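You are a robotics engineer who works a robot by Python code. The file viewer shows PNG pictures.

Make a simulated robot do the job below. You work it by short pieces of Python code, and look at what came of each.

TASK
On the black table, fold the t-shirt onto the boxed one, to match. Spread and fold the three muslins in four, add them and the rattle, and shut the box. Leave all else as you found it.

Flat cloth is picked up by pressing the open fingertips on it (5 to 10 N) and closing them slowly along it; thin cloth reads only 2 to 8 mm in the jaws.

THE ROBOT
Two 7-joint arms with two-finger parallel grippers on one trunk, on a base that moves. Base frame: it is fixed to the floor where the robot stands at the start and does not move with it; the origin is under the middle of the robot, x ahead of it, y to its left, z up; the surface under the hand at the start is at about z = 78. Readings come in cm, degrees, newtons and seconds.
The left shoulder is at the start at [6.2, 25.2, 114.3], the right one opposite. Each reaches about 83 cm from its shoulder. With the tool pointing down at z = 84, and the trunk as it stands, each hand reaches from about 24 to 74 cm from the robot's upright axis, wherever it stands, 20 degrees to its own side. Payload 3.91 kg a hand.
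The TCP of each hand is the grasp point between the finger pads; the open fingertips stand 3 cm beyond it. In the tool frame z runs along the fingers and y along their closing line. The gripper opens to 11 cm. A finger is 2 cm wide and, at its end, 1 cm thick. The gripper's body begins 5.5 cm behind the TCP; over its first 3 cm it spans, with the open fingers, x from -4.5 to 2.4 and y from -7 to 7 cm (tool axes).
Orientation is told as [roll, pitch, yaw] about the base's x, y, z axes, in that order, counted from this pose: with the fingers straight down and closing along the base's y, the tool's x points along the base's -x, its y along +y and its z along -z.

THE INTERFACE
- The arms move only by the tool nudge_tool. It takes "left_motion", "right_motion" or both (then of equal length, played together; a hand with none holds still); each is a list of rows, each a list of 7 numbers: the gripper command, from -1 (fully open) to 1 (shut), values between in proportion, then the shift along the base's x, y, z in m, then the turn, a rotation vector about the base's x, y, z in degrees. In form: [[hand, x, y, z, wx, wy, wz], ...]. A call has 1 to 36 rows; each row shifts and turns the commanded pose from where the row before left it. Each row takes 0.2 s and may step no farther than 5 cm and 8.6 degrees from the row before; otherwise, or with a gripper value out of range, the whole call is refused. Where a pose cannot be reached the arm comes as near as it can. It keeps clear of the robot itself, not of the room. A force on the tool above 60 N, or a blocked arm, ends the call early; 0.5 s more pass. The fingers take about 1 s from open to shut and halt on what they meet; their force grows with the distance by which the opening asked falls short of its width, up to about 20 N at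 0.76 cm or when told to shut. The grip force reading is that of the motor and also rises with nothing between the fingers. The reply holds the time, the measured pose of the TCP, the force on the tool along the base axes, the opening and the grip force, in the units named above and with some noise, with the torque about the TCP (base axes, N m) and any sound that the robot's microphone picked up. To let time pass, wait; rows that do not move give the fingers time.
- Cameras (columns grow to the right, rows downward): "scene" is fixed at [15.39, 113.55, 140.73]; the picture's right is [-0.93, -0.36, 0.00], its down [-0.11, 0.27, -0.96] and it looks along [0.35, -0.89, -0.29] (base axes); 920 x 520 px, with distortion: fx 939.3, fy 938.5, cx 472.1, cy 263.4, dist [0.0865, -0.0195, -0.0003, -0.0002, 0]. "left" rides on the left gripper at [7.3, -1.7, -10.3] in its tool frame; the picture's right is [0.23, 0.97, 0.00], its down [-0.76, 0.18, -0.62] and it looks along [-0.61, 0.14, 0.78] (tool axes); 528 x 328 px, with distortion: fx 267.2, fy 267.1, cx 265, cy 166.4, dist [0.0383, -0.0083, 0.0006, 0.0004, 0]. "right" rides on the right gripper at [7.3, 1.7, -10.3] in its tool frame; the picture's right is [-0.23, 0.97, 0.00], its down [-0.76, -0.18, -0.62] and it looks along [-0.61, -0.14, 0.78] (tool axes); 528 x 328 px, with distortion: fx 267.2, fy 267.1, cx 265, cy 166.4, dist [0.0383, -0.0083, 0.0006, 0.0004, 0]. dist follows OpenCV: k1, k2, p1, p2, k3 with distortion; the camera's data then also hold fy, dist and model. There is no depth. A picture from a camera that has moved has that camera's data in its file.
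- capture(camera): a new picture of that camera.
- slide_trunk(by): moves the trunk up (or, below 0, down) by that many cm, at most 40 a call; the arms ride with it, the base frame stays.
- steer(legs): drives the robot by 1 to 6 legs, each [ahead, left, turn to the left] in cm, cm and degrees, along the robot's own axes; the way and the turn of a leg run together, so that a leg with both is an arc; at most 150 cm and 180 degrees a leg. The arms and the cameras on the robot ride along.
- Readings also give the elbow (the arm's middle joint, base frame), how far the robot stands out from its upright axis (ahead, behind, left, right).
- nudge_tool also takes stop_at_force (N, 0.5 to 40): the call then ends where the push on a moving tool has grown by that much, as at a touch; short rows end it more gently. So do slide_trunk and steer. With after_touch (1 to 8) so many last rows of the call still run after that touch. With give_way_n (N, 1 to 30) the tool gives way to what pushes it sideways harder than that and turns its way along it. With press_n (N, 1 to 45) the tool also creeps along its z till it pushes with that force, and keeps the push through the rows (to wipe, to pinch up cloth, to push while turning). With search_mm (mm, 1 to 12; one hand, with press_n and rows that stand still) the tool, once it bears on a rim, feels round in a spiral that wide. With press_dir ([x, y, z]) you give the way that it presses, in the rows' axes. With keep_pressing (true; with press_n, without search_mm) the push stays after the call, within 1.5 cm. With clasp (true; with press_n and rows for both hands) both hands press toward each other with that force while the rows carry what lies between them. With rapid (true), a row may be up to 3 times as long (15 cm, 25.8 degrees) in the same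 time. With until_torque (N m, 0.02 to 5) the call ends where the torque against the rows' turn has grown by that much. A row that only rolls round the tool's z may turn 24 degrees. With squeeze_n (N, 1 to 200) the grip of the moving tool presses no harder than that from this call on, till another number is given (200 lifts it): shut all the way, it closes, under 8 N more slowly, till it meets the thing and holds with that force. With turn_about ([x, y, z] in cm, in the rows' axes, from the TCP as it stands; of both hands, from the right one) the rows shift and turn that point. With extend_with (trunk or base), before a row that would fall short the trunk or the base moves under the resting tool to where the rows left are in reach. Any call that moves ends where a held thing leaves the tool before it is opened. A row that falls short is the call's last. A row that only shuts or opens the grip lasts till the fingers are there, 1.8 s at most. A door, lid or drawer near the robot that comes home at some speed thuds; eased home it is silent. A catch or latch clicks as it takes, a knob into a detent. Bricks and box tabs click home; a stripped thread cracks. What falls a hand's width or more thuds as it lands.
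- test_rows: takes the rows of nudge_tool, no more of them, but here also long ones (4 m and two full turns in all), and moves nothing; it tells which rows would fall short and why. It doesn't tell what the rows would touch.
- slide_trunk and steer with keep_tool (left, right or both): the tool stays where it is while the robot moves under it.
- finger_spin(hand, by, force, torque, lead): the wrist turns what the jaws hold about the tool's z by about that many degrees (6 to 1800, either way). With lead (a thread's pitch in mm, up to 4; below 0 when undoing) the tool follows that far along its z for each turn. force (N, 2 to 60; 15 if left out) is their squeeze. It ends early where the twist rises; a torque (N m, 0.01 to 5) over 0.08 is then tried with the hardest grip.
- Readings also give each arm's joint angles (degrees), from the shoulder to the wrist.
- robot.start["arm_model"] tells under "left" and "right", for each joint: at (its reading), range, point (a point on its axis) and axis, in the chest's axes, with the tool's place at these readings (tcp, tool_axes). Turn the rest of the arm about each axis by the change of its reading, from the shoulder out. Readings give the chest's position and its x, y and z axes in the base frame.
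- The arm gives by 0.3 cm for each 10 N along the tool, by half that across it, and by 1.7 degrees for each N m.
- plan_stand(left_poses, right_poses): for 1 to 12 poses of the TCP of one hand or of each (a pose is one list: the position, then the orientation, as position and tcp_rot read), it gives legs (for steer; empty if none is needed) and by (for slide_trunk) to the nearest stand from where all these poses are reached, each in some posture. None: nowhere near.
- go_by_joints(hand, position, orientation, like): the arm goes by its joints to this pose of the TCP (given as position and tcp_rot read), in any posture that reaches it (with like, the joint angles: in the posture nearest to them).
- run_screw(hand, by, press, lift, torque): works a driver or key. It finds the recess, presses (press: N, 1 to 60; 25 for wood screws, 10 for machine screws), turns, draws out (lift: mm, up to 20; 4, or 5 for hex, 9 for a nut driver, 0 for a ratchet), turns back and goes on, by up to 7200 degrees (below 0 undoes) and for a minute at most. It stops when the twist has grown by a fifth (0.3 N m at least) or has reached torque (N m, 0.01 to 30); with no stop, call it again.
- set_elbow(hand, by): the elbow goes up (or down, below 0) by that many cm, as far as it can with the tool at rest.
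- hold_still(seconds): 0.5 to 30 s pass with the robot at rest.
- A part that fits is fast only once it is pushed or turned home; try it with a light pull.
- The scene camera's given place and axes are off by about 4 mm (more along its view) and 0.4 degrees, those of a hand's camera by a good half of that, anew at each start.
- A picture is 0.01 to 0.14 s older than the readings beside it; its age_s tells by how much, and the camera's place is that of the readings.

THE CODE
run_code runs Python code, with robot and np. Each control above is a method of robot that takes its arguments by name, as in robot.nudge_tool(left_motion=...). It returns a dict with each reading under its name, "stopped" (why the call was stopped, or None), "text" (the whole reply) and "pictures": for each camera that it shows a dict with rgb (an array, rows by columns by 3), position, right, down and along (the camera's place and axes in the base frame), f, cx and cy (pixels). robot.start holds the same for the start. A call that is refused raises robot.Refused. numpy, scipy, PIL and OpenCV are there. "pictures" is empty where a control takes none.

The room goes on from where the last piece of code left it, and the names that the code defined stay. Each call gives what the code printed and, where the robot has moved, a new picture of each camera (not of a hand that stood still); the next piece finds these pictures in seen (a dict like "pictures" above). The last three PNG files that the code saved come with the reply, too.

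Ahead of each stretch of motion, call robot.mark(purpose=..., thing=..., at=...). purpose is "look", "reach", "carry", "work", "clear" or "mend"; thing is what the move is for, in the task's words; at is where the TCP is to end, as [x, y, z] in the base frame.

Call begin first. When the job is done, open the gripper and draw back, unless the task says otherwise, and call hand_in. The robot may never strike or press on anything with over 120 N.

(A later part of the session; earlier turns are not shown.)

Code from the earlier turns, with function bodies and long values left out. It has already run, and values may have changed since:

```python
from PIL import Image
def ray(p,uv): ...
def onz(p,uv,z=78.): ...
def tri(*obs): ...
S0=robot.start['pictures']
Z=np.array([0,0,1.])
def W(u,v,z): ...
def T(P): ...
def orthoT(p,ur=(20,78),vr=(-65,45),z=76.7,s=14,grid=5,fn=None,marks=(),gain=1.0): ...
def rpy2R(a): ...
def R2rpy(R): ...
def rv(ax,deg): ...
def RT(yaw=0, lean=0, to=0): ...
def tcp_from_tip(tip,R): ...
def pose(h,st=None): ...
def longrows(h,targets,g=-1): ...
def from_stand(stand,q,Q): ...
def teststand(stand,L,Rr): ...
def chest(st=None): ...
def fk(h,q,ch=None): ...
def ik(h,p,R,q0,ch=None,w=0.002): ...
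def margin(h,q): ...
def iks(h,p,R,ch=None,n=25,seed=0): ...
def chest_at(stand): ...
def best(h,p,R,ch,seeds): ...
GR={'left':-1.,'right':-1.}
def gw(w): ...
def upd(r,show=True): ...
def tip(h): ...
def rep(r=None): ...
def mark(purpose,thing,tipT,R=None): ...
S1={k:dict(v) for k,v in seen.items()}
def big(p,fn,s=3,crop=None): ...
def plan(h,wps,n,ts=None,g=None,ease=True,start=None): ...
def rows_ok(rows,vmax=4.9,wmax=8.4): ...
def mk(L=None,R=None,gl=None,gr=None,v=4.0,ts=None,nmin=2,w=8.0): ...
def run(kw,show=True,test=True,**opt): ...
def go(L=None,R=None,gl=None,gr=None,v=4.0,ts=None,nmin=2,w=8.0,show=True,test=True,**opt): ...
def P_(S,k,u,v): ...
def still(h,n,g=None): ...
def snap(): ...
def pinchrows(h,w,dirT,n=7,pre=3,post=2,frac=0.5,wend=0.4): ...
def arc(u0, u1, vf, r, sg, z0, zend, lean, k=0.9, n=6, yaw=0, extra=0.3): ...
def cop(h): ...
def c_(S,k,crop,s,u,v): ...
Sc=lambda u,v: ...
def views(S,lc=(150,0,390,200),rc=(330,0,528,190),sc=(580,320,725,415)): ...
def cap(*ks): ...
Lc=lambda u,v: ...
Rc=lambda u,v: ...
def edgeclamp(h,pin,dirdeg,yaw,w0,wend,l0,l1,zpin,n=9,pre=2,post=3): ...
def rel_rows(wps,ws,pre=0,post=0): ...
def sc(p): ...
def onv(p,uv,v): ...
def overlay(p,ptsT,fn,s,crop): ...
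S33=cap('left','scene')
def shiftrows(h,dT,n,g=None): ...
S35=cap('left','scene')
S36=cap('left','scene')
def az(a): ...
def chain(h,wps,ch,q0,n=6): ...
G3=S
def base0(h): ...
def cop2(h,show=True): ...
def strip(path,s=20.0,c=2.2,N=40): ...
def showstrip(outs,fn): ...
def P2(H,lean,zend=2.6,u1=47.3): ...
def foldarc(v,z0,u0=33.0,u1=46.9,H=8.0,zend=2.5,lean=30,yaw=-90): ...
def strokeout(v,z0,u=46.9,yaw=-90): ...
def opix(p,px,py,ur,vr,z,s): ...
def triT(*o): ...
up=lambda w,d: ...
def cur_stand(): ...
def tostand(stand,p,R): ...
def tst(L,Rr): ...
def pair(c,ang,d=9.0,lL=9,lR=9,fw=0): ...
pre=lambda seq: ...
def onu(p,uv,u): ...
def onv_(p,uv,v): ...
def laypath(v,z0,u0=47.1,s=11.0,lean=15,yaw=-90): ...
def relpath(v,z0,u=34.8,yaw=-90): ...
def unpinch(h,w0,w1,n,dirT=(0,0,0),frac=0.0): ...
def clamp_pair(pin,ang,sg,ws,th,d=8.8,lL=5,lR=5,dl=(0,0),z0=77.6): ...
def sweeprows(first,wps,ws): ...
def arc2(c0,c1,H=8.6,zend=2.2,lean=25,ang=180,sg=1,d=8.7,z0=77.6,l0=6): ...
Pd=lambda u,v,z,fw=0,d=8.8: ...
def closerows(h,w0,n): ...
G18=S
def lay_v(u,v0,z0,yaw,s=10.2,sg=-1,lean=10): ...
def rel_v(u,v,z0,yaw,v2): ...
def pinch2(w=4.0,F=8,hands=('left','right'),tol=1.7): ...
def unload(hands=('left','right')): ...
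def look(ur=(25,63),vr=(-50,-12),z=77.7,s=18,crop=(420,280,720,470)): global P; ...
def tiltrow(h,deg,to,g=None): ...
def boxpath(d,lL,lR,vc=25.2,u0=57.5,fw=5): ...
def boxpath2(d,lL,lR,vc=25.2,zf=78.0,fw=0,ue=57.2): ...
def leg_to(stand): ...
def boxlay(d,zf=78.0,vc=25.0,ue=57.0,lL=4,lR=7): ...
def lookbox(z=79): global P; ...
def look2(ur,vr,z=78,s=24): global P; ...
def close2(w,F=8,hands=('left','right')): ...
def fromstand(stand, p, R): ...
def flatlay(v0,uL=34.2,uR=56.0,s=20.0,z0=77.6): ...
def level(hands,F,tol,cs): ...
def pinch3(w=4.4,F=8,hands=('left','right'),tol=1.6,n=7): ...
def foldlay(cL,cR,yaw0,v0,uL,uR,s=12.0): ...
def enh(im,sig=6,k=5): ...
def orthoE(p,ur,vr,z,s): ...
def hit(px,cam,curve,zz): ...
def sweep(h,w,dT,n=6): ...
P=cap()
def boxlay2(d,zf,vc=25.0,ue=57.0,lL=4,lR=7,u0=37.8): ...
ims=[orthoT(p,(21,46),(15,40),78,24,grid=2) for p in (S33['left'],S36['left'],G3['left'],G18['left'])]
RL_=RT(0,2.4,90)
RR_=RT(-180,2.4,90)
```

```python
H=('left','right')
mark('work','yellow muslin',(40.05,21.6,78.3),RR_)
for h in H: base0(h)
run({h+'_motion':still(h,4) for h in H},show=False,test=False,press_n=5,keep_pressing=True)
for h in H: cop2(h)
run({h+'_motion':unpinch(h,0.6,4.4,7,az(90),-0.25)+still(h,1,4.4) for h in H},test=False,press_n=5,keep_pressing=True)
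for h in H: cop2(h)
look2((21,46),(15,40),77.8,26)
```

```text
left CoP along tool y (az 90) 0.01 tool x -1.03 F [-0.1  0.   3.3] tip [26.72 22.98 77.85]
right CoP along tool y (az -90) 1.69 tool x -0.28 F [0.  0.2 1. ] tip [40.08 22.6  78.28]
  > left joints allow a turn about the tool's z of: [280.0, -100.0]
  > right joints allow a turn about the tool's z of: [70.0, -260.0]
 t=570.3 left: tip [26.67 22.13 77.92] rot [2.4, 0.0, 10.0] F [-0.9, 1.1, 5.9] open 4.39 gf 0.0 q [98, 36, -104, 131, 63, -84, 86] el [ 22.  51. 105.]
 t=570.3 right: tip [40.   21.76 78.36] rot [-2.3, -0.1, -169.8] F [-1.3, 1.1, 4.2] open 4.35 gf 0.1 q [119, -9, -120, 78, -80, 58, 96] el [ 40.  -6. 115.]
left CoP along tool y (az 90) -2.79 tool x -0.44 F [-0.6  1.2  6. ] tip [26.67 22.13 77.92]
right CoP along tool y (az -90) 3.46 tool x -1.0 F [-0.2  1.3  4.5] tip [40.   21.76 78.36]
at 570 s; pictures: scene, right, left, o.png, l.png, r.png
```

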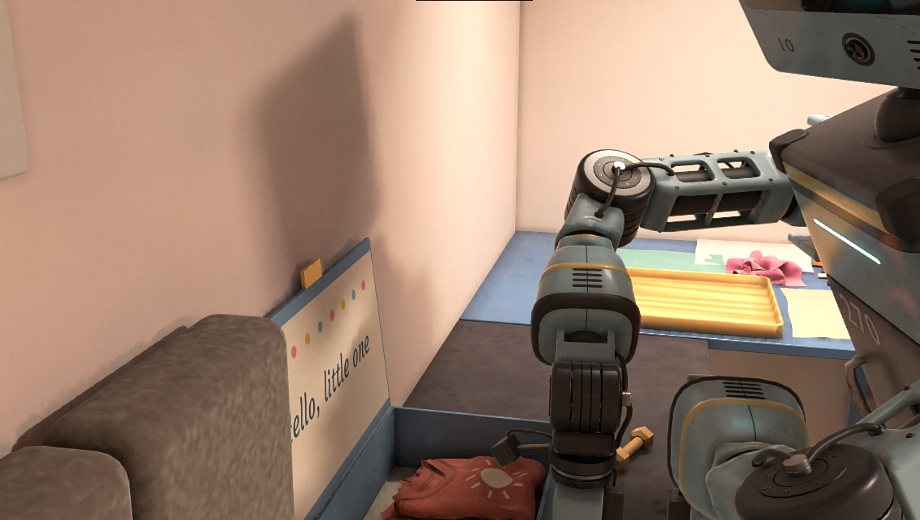

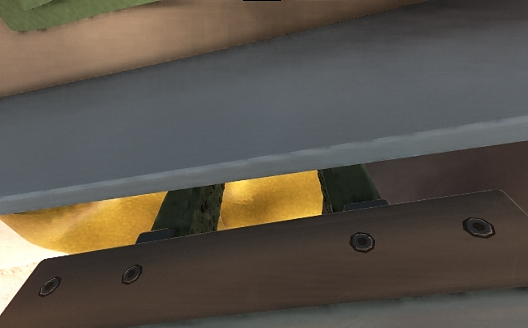

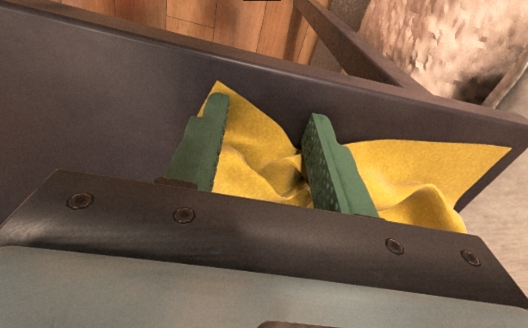

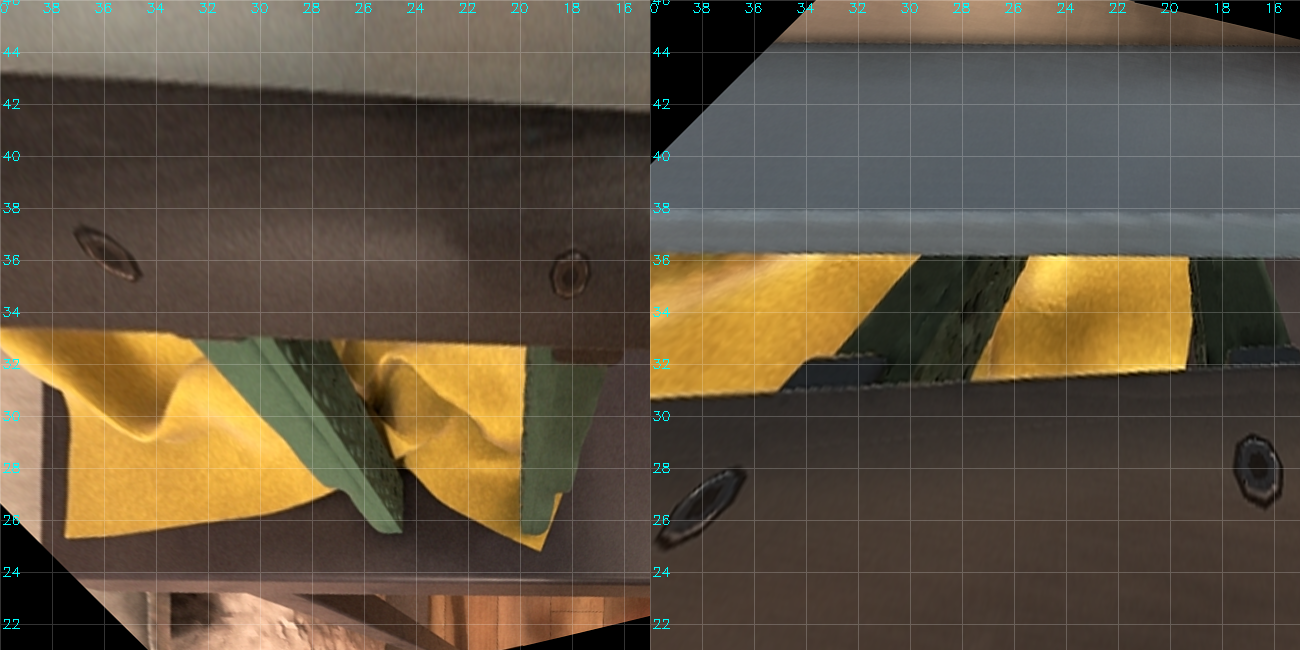

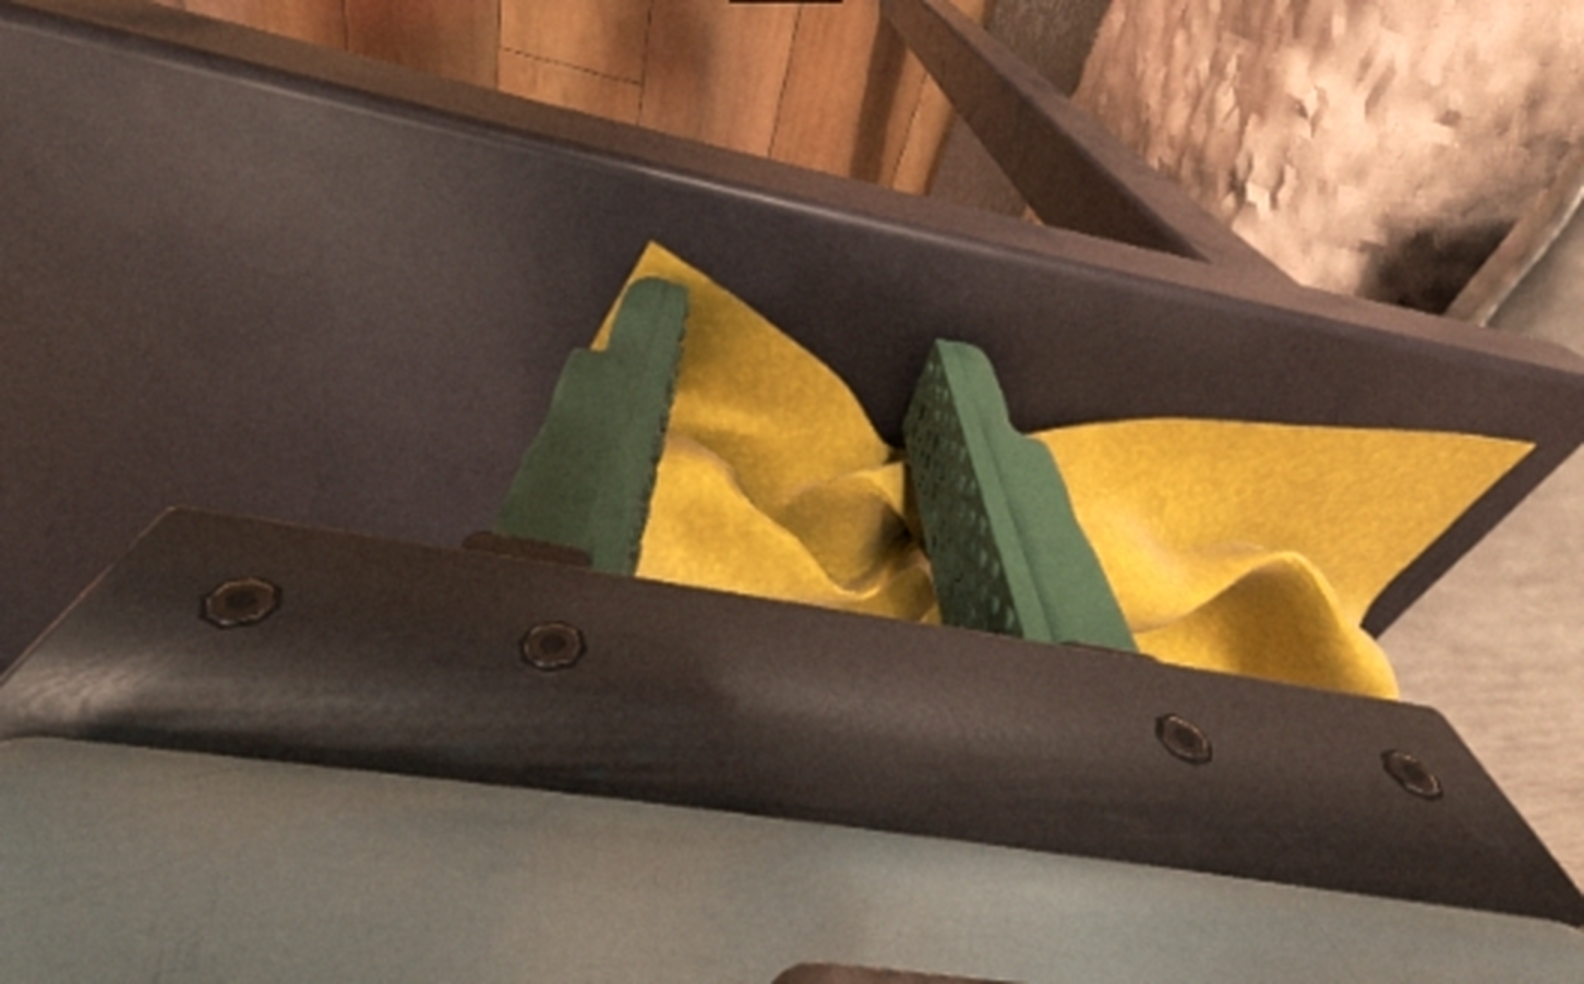

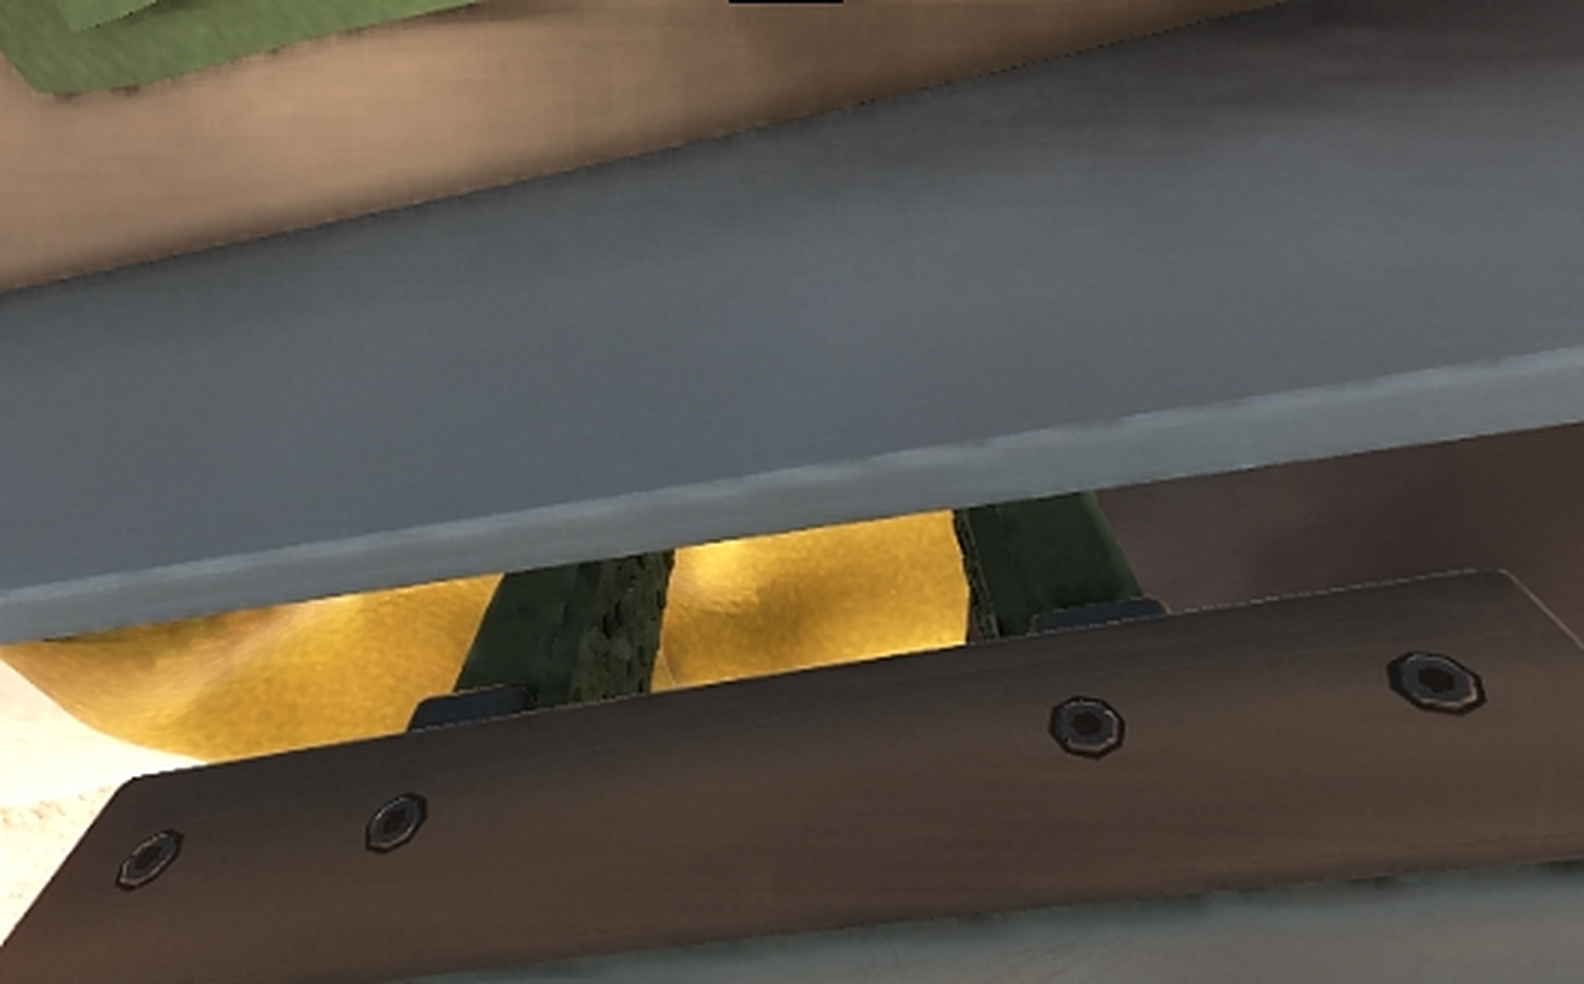

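```python
mark('work','yellow muslin',(27.3,17.1,78),RL_)
n=7
d=W(0.6,-5.0,0)/100/n
wv=np.cross(-Z,W(*az(90)))
Lr=[[GR['left'],float(d[0]),float(d[1]),0.0005 if i<3 else 0]+[float(x) for x in wv*(1.0 if i<3 else 0)] for i in range(n)]+still('left',1)
Rrw=[[GR['right'],0,0,0]+[float(x) for x in wv*(-0.45 if i<3 else 0)] for i in range(n+1)]
run({'left_motion':Lr,'right_motion':Rrw},test=False,press_n=6,keep_pressing=True)
for h in H: cop2(h)
look2((21,46),(10,40),77.8,24)
```

```text
> left joints allow a turn about the tool's z of: [280.0, -90.0]
  > right joints allow a turn about the tool's z of: [70.0, -260.0]
 t=572.2 left: tip [27.31 17.32 78.05] rot [4.9, -0.2, 10.0] F [-1.2, 1.8, 8.0] open 4.35 gf 0.0 q [97, 25, -102, 127, 64, -90, 92] el [ 26.  46. 104.]
 t=572.2 right: tip [40.01 21.71 78.29] rot [-1.0, 0.2, -169.9] F [-0.5, 1.5, 5.9] open 4.35 gf 0.0 q [119, -10, -121, 78, -80, 60, 96] el [ 40.  -6. 115.]
left CoP along tool y (az 90) -3.16 tool x -0.64 F [-0.8  2.   8.1] tip [27.31 17.32 78.05]
right CoP along tool y (az -90) 3.13 tool x -0.92 F [0.7 1.5 6.2] tip [40.01 21.71 78.29]
at 572 s; pictures: scene, left, o.png, l.png, r.png
```

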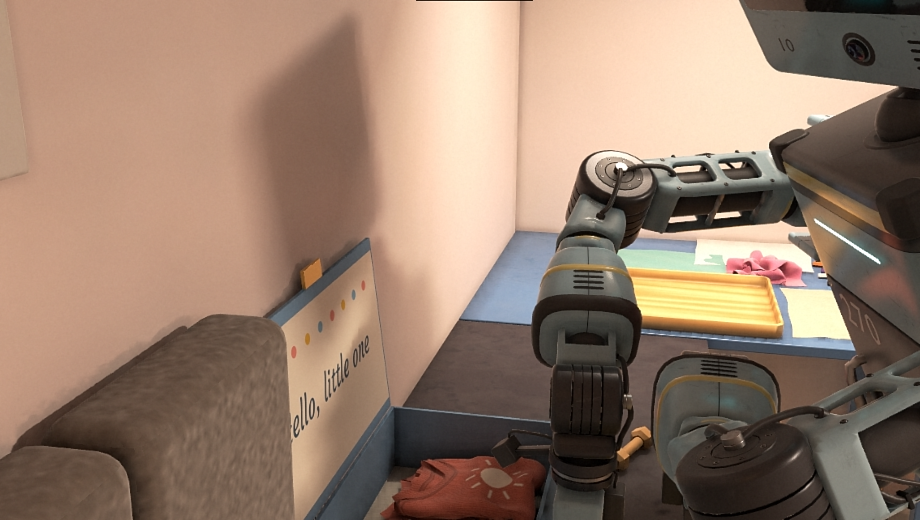

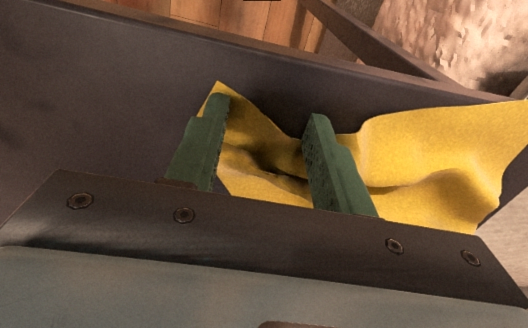

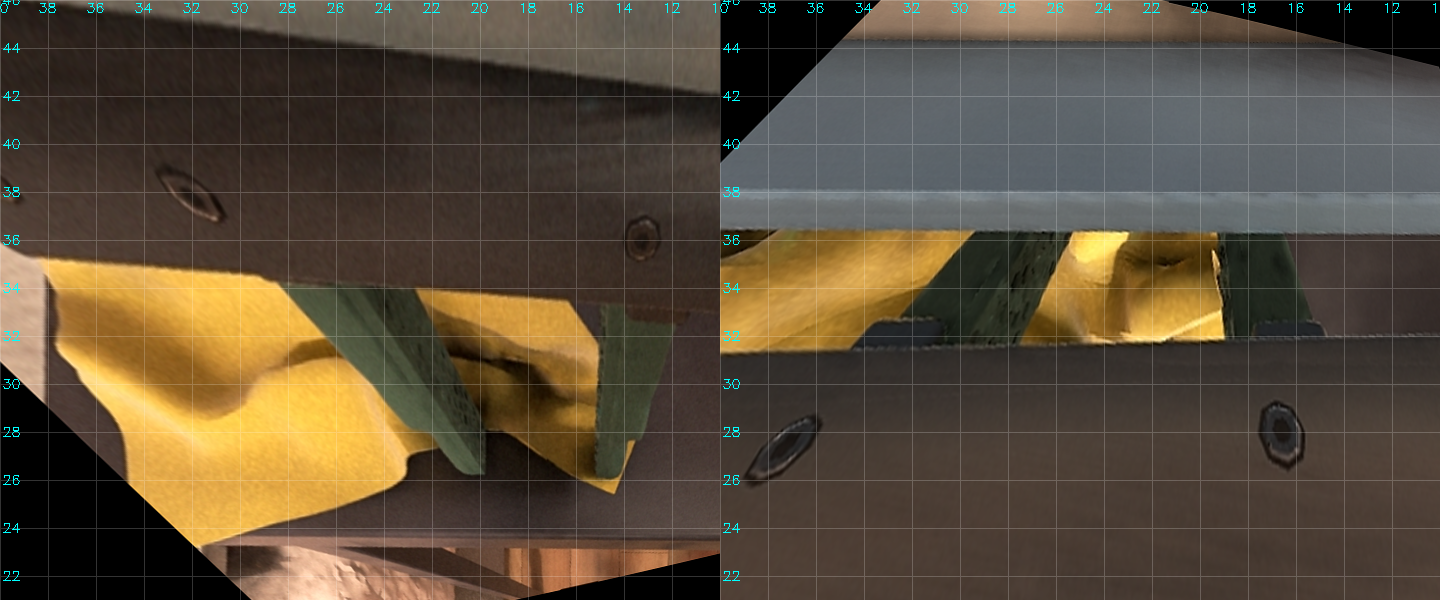

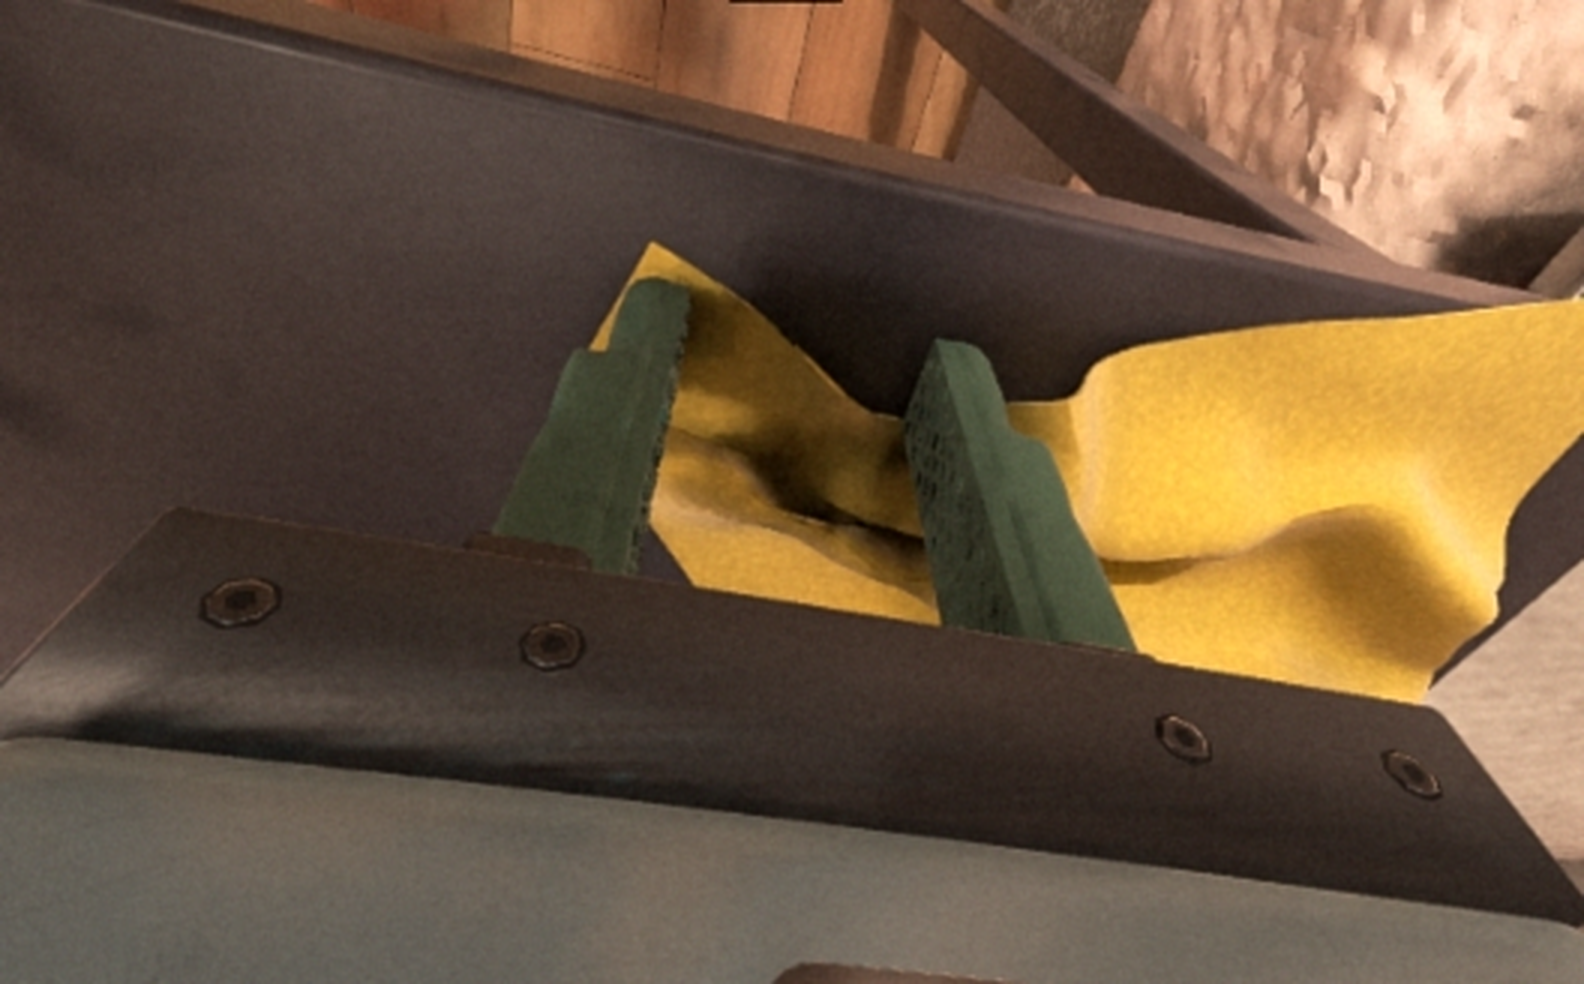

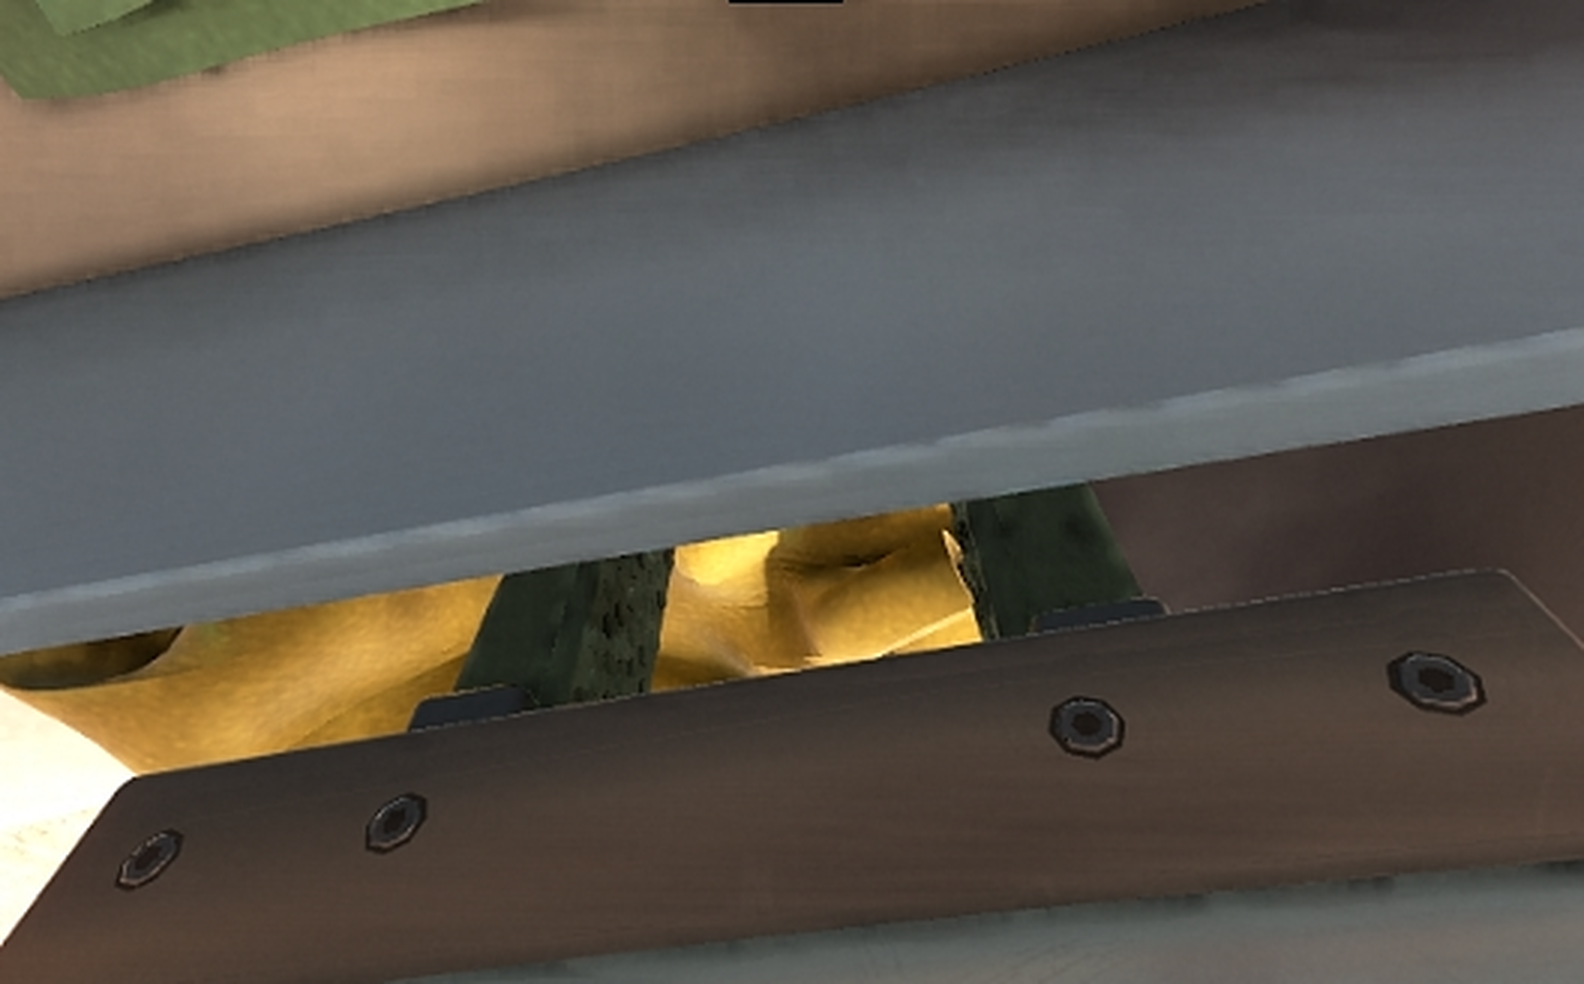

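```python
RL_=RT(-16,0.6,74)
mark('reach','yellow muslin',(27.8,17.5,79.2),RL_)
go([((27.35,17.3,79.0),RT(-2,3.5,90)),((27.8,17.5,79.2),RL_)],None,ts=[.4,1],nmin=4)
look2((21,46),(10,40),77.8,24)
```

```text
> left joints allow a turn about the tool's z of: [260.0, -110.0]
 t=573.6 left: tip [27.75 17.47 78.92] rot [1.2, 0.0, -5.9] F [-0.6, -0.6, 0.1] open 4.42 gf 0.0 q [99, 28, -102, 128, 66, -85, 75] el [ 25.  47. 105.]
 t=573.6 right: tip [40.02 21.69 78.29] rot [-1.0, 0.2, -169.9] F [-0.9, 1.1, 5.9] open 4.35 gf 0.0 q [119, -10, -120, 78, -80, 60, 96] el [ 40.  -6. 115.]
at 574 s; pictures: scene, left, o.png, l.png, r.png
```

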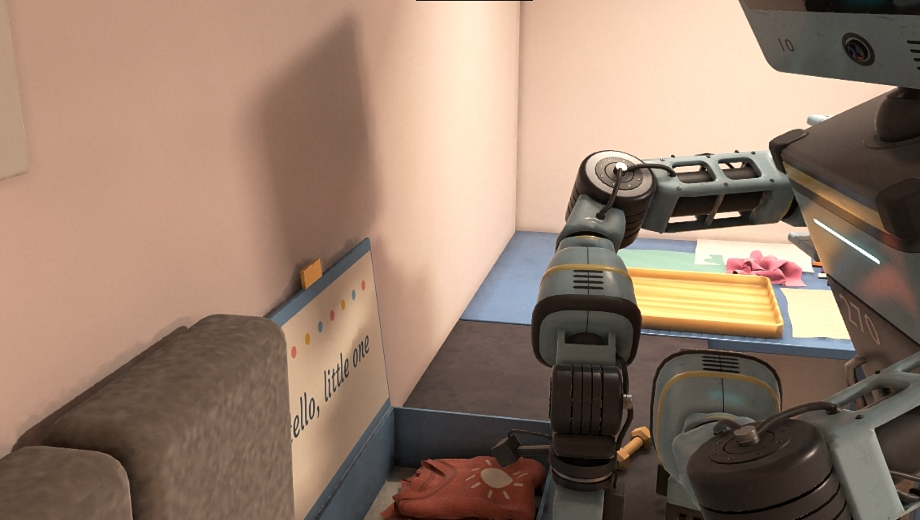

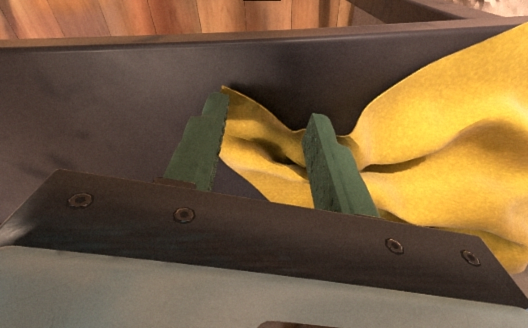

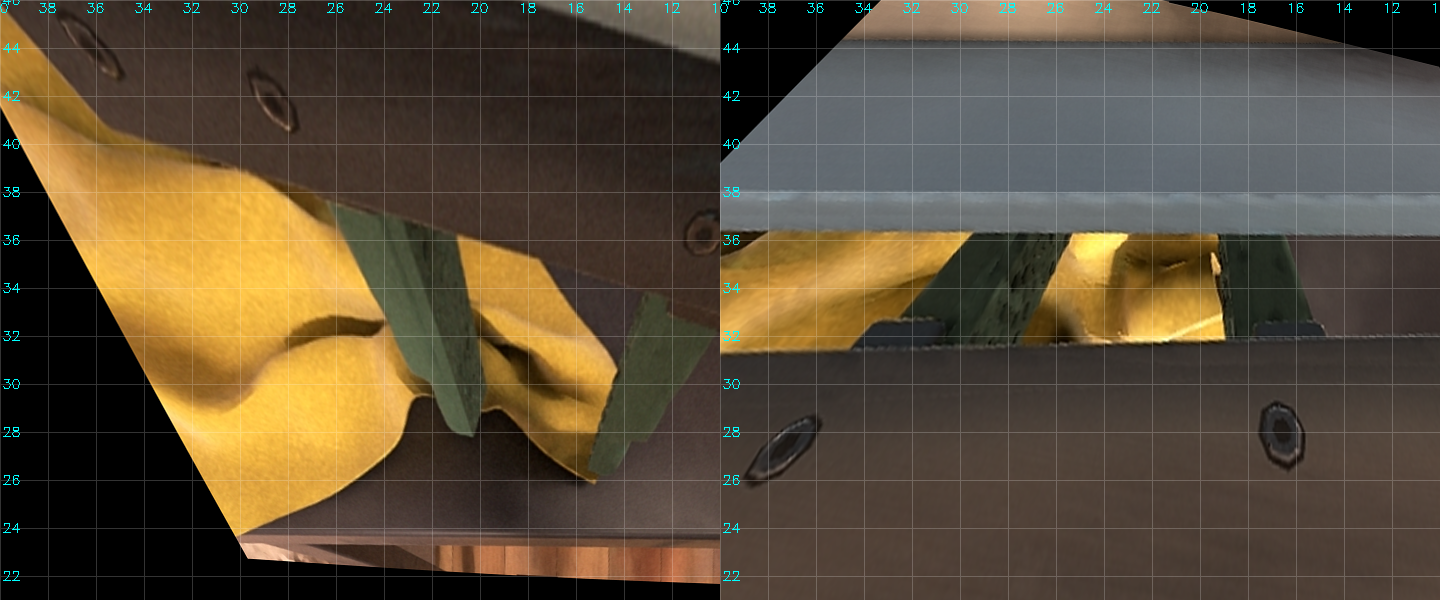

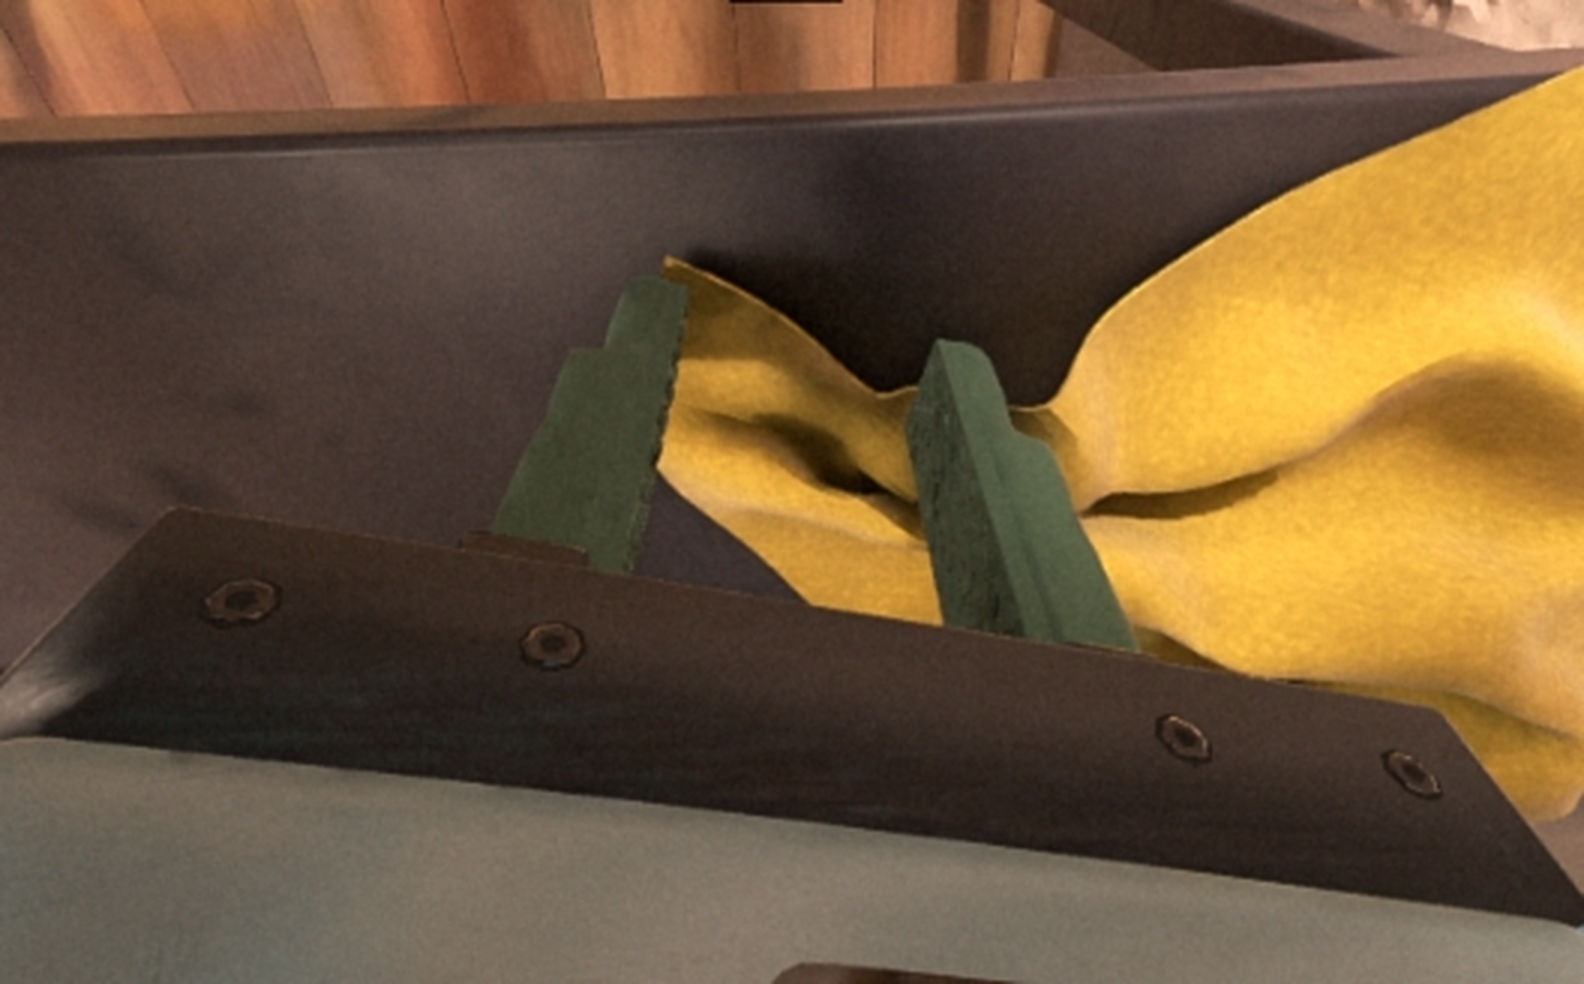

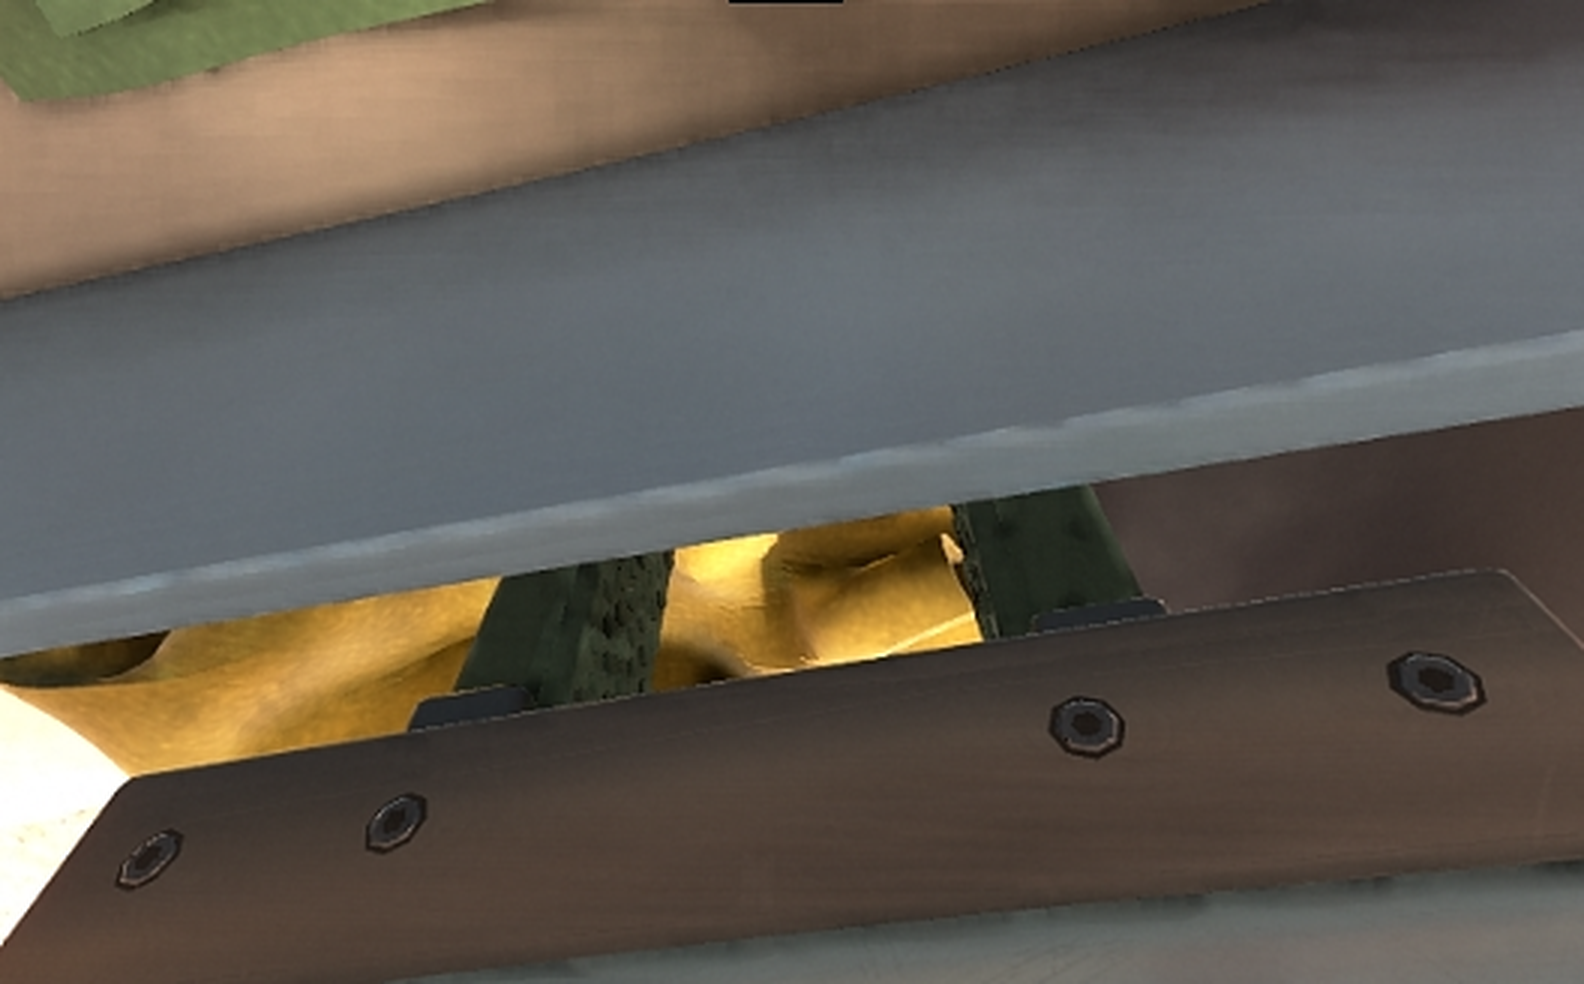

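```python
mark('mend','yellow muslin',(27.6,17.5,82.5),RL_)
go([((27.6,17.5,82.5),RL_)],None,nmin=3)
look2((21,46),(10,40),77.8,24); Y1=P
```

```text
> left joints allow a turn about the tool's z of: [140.0, -110.0]
 t=574.8 left: tip [27.59 17.48 82.5 ] rot [0.5, 0.1, -5.8] F [-0.4, 0.0, -0.1] open 4.42 gf 0.0 q [103, 29, -99, 131, 71, -87, 76] el [ 26.  48. 107.]
 t=574.8 right: tip [40.02 21.69 78.29] rot [-1.0, 0.2, -170.0] F [-0.9, 1.1, 6.1] open 4.37 gf 0.1 q [119, -10, -121, 78, -80, 60, 96] el [ 40.  -6. 115.]
at 575 s; pictures: scene, left, o.png, l.png, r.png
```

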